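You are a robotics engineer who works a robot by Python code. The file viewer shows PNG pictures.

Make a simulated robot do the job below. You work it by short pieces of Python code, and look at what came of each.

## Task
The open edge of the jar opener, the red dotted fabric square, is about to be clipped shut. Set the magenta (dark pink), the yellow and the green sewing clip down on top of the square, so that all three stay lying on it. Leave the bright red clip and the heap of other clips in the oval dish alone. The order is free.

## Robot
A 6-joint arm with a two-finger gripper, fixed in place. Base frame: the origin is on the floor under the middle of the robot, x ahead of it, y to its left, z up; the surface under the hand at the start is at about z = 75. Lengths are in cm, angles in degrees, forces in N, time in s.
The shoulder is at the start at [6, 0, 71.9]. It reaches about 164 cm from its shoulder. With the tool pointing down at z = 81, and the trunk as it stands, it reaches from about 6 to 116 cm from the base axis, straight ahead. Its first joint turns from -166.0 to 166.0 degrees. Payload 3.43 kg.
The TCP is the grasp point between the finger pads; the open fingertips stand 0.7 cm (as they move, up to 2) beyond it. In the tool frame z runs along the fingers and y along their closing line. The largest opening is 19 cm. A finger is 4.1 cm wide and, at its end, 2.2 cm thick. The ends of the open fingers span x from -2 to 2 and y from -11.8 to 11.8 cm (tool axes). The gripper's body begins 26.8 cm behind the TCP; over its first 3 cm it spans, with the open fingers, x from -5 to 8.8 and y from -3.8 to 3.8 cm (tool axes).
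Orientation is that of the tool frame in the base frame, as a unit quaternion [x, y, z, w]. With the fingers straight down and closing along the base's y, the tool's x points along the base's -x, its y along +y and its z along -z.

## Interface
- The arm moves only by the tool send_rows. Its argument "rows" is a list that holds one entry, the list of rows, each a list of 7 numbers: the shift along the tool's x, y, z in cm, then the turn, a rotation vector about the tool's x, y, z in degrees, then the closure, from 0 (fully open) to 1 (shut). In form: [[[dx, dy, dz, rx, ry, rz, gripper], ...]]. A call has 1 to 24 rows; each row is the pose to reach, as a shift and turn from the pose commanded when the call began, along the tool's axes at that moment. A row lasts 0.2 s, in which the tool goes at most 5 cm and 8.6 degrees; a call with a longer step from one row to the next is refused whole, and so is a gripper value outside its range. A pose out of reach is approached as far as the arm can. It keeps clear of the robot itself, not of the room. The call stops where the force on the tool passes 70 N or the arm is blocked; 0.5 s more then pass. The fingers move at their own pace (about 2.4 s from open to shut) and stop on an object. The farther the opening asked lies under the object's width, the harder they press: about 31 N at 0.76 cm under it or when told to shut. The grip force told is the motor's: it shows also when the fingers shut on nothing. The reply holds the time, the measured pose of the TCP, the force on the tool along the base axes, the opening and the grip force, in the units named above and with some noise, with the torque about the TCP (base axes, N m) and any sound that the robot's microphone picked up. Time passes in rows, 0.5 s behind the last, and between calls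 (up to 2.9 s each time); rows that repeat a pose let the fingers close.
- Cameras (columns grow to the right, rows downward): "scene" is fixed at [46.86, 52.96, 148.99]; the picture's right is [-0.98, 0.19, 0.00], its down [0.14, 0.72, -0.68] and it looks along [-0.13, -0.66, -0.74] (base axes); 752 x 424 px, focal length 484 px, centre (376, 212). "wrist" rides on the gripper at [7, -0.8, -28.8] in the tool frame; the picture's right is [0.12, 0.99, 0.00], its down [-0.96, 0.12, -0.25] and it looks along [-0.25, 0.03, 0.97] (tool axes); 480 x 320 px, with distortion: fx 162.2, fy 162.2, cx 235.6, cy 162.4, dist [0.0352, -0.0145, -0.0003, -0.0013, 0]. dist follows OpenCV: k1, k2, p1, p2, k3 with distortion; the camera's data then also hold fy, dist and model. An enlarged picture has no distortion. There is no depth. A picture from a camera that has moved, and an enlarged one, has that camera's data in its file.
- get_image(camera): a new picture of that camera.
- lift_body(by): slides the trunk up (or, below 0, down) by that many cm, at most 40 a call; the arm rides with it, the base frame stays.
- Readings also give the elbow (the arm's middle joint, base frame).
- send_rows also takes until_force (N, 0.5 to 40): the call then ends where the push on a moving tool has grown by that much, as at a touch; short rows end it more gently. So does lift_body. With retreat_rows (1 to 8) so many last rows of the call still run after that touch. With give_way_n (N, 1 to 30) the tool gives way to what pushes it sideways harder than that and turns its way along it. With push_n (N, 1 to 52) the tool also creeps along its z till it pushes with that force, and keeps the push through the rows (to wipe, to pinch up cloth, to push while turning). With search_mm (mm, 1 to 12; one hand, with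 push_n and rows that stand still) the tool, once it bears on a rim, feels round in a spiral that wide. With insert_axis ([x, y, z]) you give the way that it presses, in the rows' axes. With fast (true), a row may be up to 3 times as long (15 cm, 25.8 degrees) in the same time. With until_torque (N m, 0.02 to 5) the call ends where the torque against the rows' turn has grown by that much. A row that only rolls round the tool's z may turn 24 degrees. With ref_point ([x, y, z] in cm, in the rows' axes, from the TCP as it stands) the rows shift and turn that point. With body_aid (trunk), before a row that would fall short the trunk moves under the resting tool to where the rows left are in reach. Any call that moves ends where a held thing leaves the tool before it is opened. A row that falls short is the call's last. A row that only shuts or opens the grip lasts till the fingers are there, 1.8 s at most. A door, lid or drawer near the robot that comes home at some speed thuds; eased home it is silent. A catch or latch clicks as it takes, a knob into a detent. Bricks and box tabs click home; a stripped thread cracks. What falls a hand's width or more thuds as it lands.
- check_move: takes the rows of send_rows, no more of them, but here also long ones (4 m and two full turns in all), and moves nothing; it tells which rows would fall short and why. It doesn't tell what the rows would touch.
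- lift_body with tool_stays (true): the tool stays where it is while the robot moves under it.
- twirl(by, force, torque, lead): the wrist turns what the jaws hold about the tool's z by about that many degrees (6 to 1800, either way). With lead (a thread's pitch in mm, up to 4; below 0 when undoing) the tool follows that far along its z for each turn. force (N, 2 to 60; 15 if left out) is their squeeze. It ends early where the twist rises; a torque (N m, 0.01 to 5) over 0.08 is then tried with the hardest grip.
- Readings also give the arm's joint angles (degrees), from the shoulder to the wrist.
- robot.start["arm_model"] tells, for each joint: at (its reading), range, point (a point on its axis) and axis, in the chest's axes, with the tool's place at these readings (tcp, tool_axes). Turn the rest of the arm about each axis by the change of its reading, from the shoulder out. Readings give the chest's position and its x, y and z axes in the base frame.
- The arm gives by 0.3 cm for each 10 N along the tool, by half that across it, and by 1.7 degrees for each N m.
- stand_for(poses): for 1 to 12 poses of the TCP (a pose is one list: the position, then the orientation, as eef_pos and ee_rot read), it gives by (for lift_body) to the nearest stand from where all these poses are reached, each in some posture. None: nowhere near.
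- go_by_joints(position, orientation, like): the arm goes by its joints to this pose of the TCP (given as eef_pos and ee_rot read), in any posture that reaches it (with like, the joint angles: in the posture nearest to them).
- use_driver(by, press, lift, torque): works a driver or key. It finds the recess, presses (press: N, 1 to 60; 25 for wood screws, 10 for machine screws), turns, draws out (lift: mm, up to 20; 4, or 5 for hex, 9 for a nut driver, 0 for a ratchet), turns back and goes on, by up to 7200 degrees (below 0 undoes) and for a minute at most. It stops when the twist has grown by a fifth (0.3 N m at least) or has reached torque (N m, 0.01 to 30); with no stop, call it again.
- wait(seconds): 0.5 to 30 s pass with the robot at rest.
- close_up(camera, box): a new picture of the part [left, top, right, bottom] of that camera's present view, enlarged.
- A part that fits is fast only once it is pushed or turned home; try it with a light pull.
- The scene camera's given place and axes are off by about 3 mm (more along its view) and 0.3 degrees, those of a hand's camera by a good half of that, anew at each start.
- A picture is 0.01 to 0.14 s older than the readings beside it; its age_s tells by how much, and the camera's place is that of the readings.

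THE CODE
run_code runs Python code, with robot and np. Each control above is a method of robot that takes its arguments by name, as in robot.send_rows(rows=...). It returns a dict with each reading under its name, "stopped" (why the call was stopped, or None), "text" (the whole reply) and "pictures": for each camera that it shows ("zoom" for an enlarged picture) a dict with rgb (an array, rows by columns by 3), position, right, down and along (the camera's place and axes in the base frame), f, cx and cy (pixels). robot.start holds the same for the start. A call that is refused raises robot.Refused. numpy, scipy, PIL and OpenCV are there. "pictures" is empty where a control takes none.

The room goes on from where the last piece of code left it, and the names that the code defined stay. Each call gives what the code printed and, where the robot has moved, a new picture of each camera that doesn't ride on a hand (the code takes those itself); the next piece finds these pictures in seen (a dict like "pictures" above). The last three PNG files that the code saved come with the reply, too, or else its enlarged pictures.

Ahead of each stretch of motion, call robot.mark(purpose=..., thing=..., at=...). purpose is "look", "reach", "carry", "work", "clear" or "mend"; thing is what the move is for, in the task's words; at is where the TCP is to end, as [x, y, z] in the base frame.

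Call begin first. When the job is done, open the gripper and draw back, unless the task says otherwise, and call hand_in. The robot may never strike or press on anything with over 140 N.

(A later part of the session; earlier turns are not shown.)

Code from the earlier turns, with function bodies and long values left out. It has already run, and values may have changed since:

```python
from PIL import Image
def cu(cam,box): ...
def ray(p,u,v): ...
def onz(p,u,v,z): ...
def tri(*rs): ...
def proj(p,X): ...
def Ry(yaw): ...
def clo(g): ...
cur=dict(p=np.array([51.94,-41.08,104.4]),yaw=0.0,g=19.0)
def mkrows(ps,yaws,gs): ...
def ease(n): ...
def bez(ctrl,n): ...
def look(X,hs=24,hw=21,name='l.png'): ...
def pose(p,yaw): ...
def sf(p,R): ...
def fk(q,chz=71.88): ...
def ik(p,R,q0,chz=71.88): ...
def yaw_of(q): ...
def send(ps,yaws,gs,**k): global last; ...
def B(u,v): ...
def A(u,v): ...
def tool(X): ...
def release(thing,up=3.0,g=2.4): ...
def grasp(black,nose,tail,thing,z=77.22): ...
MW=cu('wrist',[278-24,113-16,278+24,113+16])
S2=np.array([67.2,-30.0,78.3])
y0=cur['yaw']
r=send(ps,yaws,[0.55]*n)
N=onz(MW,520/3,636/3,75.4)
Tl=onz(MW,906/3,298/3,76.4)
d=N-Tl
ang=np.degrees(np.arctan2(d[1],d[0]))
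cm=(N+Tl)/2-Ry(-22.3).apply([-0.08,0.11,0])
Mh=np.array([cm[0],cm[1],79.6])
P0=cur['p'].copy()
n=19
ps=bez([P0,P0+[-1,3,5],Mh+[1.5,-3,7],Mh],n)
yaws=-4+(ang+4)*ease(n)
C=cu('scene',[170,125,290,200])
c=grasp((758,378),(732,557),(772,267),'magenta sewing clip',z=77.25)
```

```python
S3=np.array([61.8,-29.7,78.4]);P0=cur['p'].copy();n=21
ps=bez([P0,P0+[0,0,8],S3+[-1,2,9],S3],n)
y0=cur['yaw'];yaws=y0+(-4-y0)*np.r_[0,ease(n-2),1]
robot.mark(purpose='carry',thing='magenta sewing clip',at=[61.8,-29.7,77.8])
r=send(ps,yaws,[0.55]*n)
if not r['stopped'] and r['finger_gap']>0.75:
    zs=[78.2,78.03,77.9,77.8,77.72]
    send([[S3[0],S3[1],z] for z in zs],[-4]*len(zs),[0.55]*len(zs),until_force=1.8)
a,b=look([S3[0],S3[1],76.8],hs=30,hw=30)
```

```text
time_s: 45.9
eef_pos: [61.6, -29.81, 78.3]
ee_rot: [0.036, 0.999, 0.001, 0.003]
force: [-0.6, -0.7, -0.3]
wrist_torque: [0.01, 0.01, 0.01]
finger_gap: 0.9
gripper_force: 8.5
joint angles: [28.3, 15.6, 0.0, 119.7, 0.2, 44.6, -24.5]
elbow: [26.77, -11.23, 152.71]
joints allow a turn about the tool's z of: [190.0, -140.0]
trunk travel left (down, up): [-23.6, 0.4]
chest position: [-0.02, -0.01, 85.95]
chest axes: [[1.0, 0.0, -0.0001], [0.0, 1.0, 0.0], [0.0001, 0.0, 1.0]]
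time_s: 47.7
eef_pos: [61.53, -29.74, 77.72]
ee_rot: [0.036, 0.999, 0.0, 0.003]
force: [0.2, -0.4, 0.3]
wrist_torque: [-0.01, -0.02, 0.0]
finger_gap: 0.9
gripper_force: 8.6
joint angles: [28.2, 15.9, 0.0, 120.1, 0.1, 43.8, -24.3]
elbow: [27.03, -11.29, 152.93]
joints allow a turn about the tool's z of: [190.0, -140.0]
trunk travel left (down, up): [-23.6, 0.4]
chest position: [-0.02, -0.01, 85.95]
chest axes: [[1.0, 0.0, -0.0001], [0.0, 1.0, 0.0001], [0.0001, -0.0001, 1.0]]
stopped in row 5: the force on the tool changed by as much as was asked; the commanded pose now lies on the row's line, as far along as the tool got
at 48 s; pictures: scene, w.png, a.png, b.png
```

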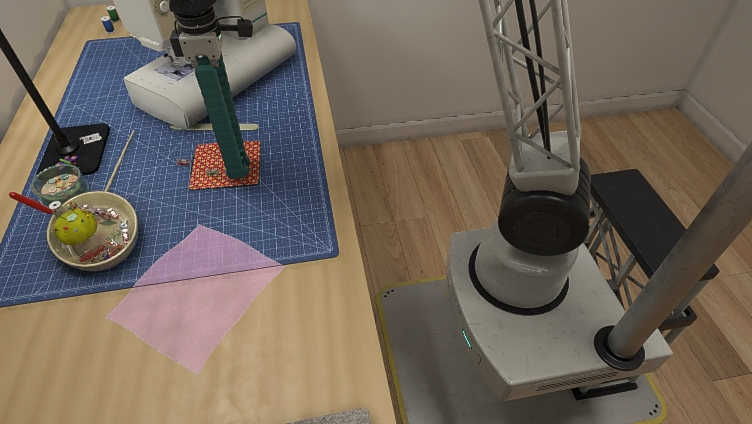

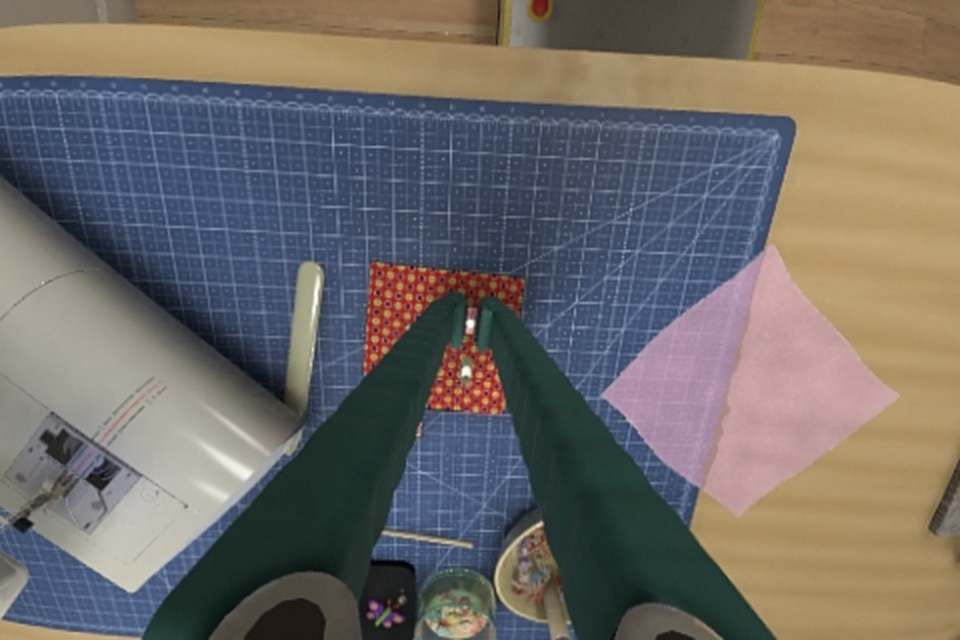

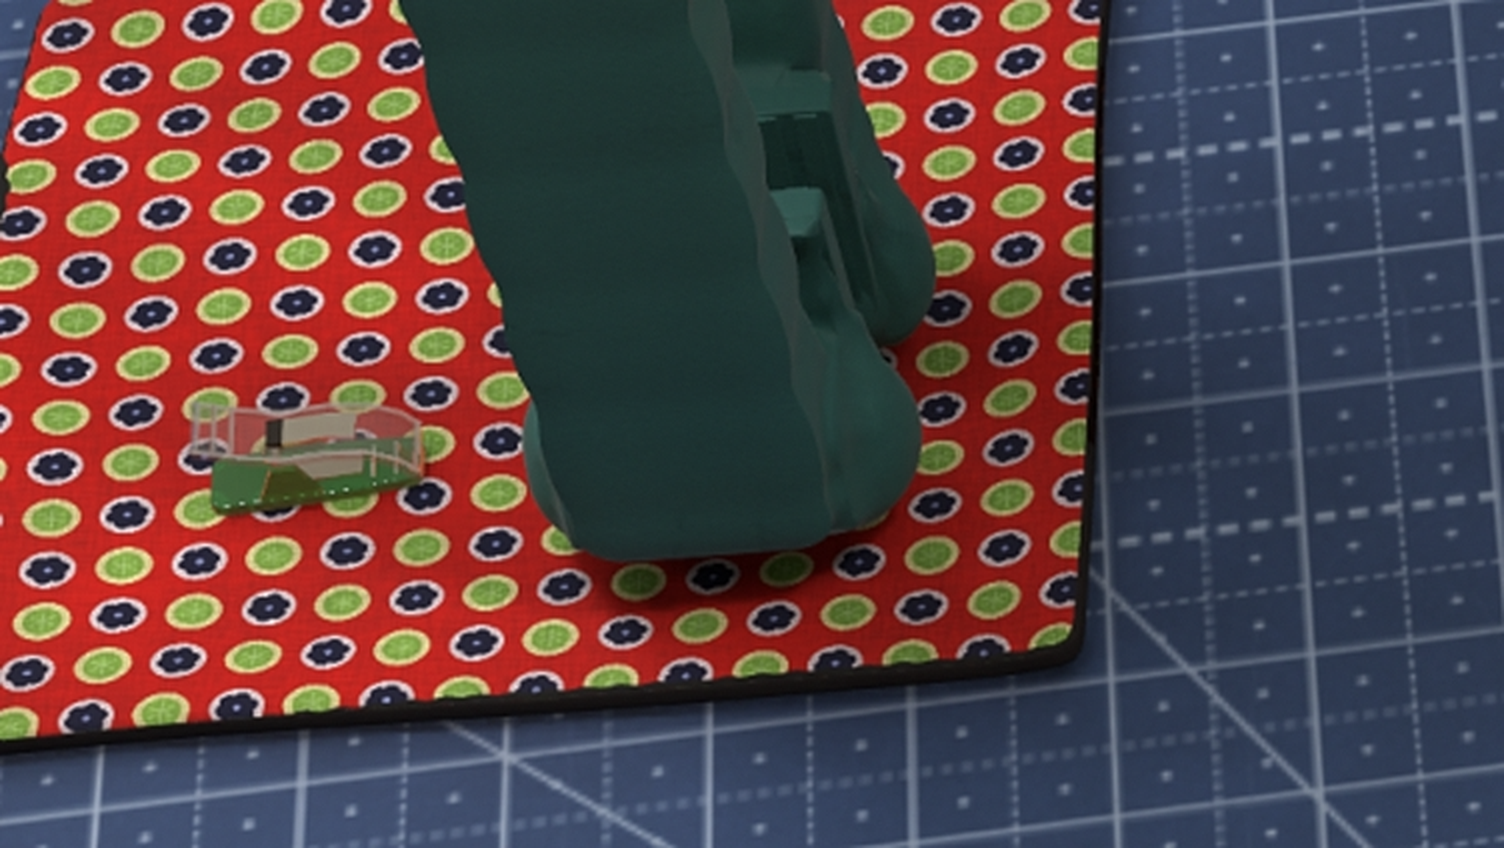

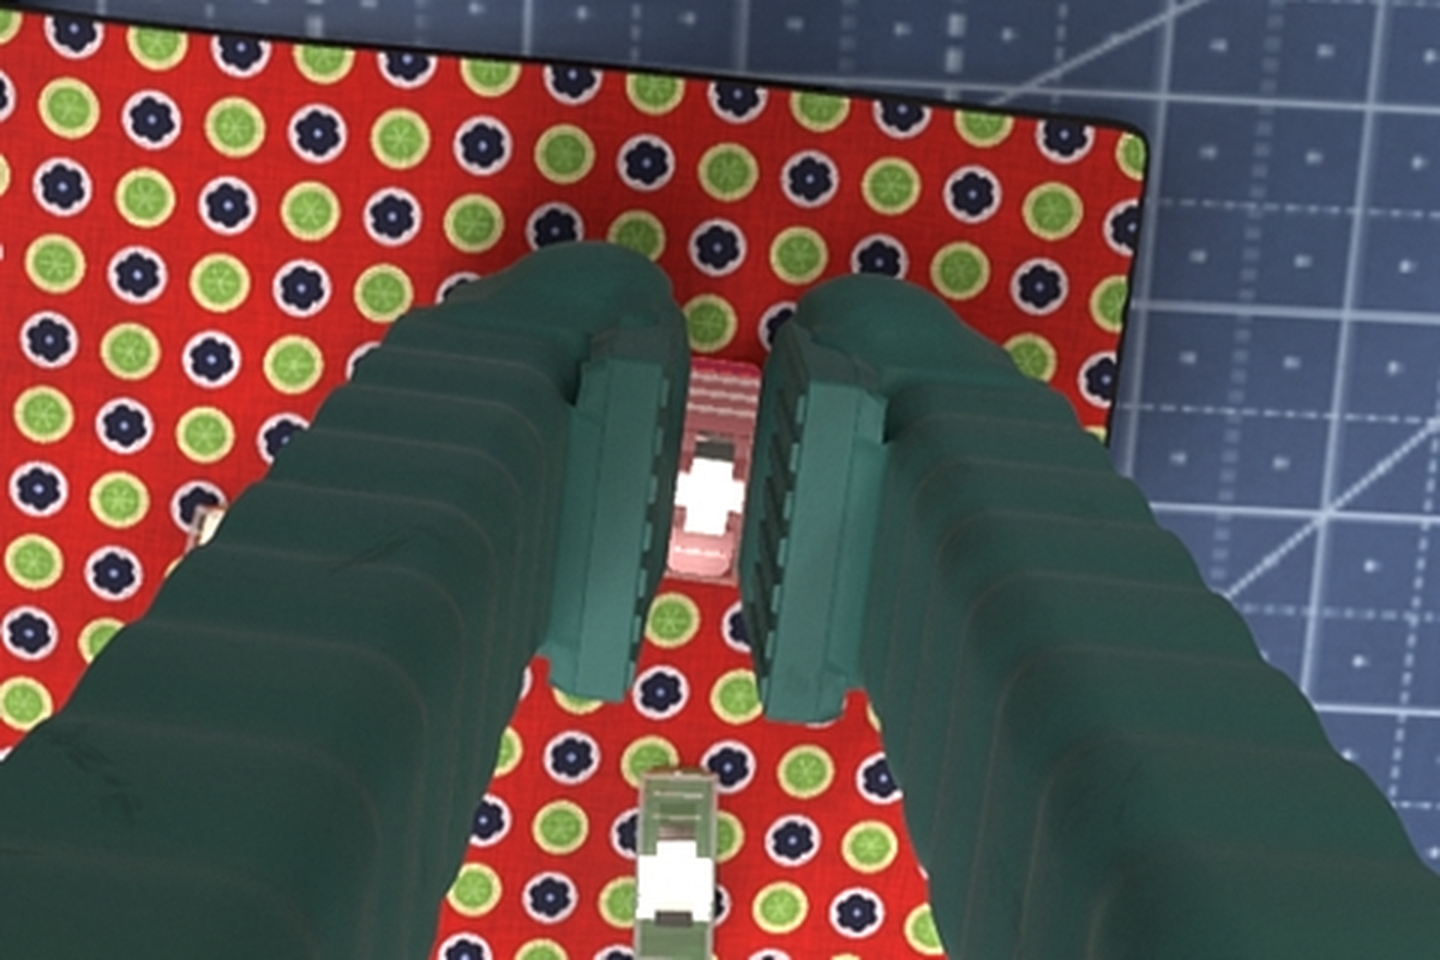

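```python
cur['yaw']=-4.0
p=cur['p'].copy();E=np.array([56.0,-28.5,96.0])
up=bez([p+[0,0,0.2],p+[0,0,10],E+[2,-0.5,-4],E],11)
ps=[p,p+[0,0,0.03],p+[0,0,0.08],p+[0,0,0.2]]+list(up)
gs=[1.5,2.4,2.4,2.4]+[2.4 if q[2]<82 else 19.0 for q in up]
robot.mark(purpose='clear',thing='magenta sewing clip',at=[56.0,-28.5,96.0])
send(ps,[-4]*len(ps),gs)
C=cu('scene',[170,125,290,200]);Image.fromarray(C['rgb']).resize((1504,848),Image.LANCZOS).save('sq.png')
w=robot.get_image(camera='wrist')['pictures']['wrist'];Image.fromarray(w['rgb']).resize((1440,960),Image.LANCZOS).save('w.png')
u,v=proj(w,[65.5,-32.7,75.6]);D=cu('wrist',[u-54,v-36,u+54,v+36]);Image.fromarray(D['rgb']).resize((1440,960),Image.LANCZOS).save('d.png')
```

```text
time_s: 51.9
eef_pos: [56.17, -28.3, 96.04]
ee_rot: [0.036, 0.999, 0.0, 0.002]
force: [0.1, -0.3, -0.8]
wrist_torque: [0.03, -0.07, 0.02]
finger_gap: 17.58
gripper_force: 0.0
joint angles: [29.5, 4.0, 0.0, 112.8, 0.0, 63.1, -25.5]
elbow: [14.28, -4.92, 156.22]
joints allow a turn about the tool's z of: [190.0, -140.0]
trunk travel left (down, up): [-23.6, 0.4]
chest position: [-0.02, -0.0, 85.95]
chest axes: [[1.0, 0.0, 0.0], [0.0, 1.0, -0.0001], [0.0, 0.0001, 1.0]]
at 52 s; pictures: scene, sq.png, w.png, d.png
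```

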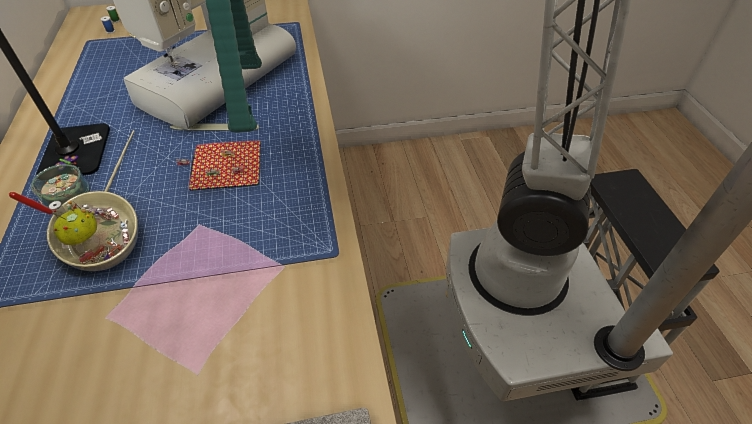

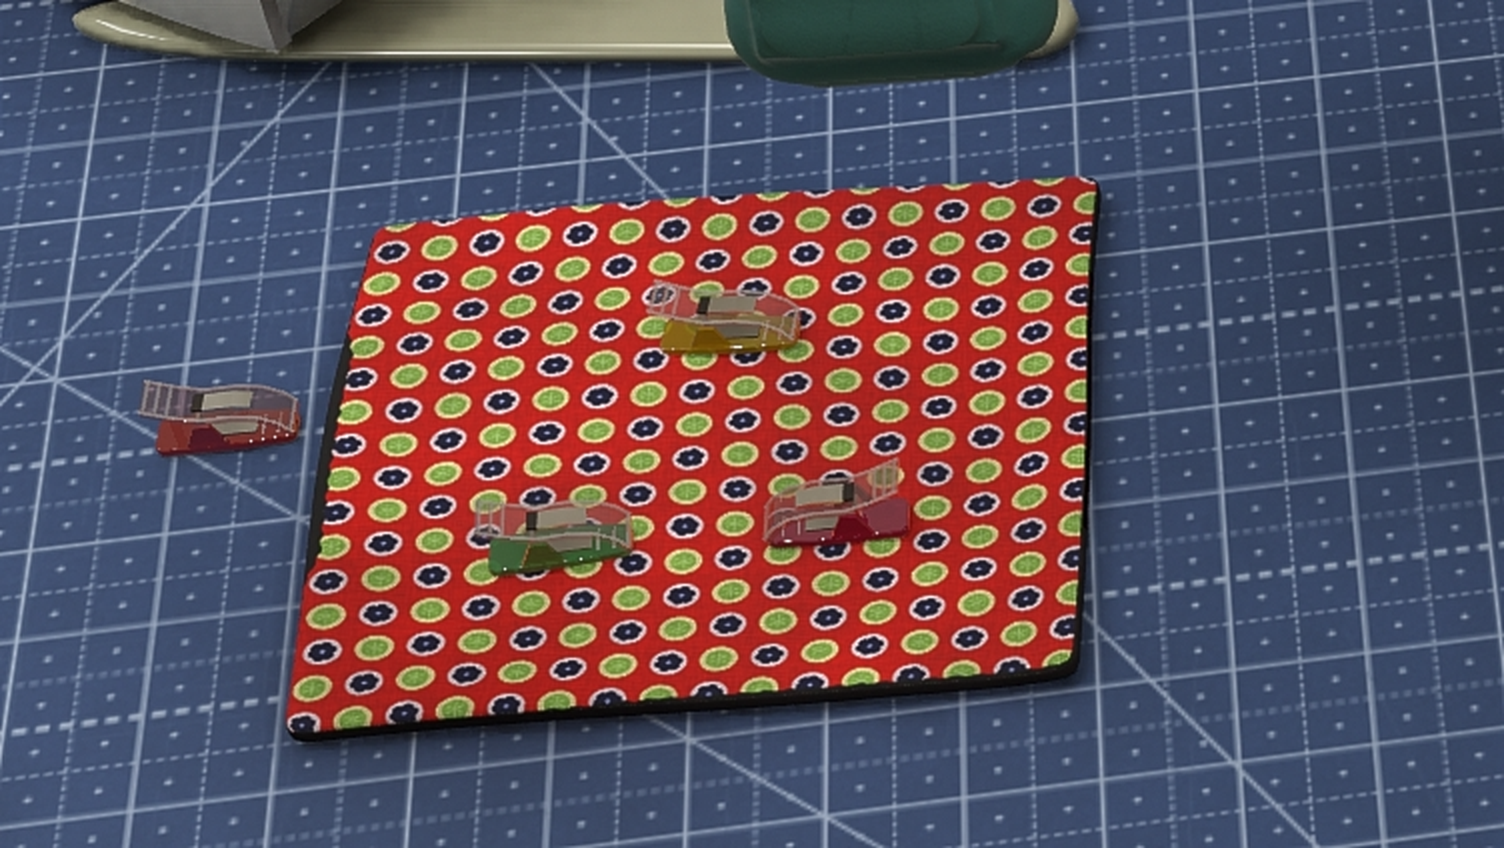

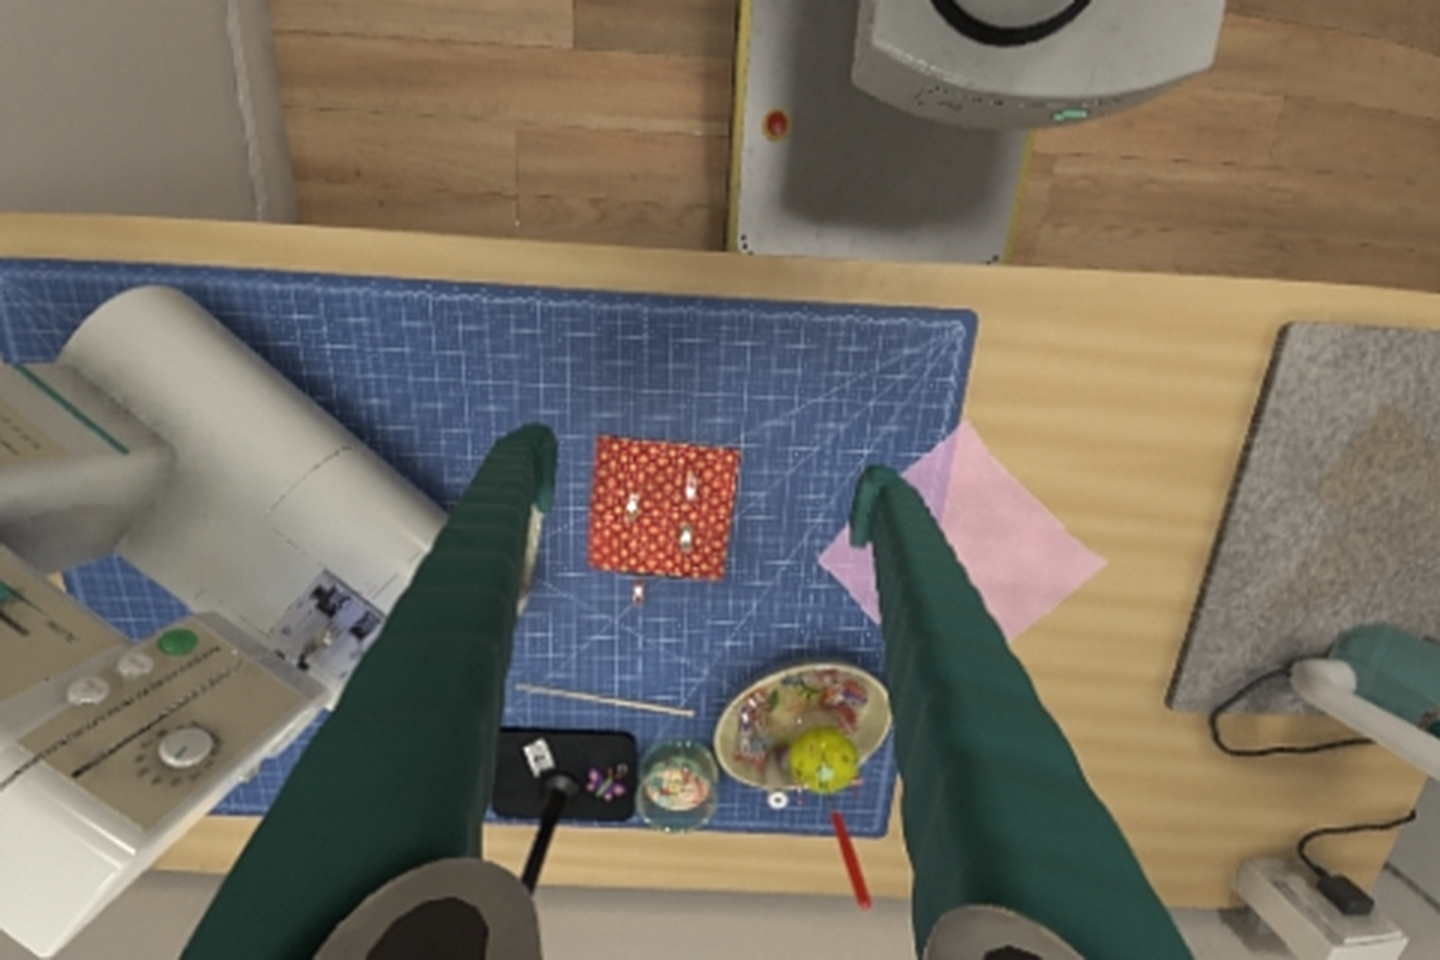

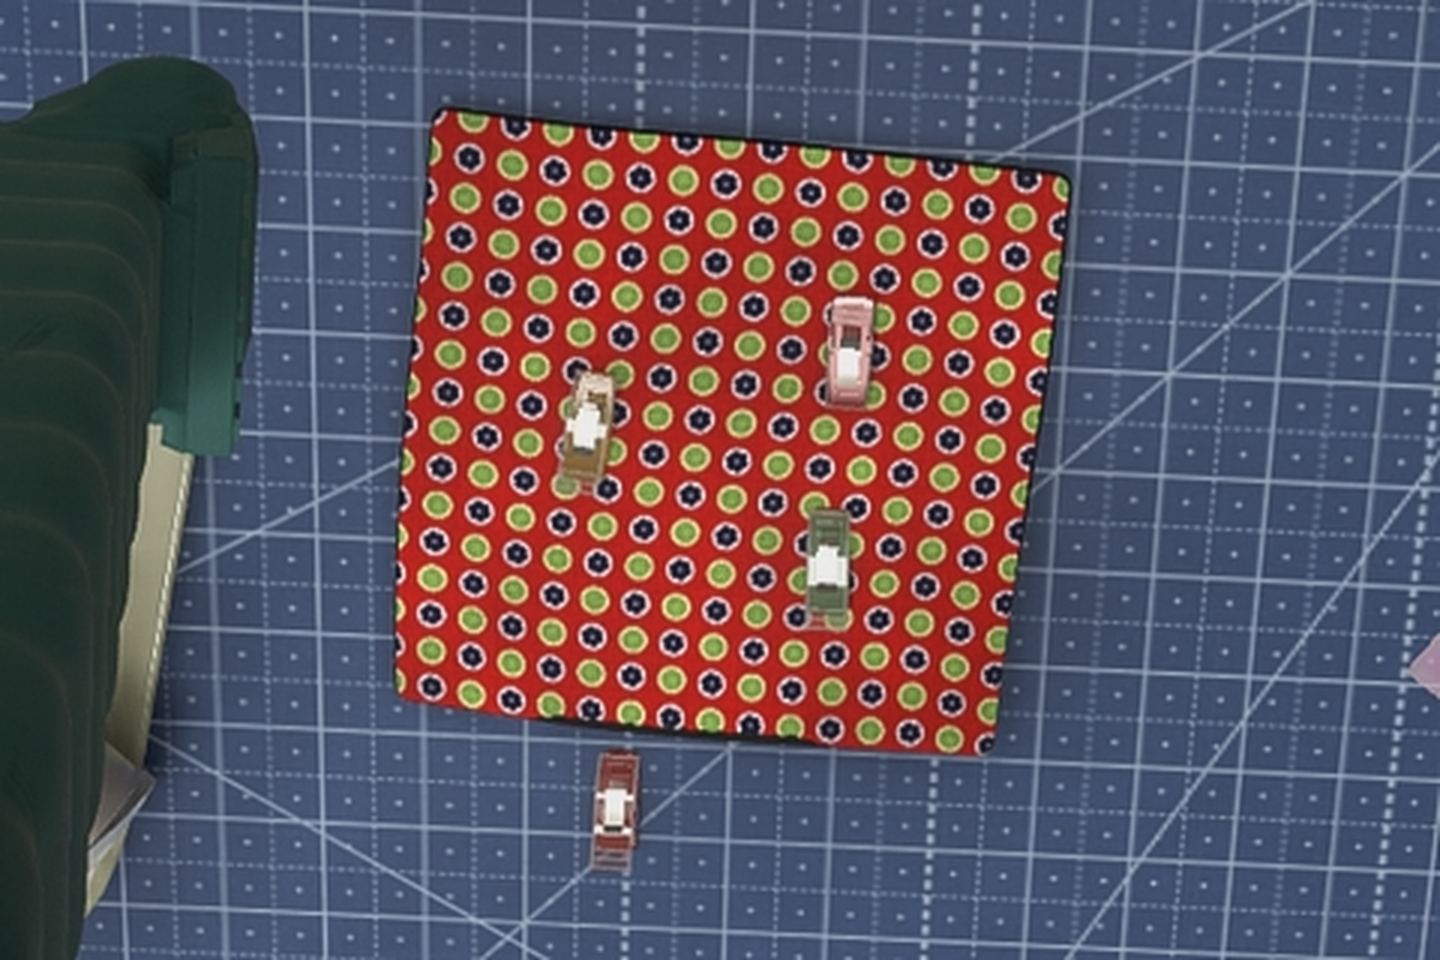

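Request:
hand_in()

```text
Handed in.
```

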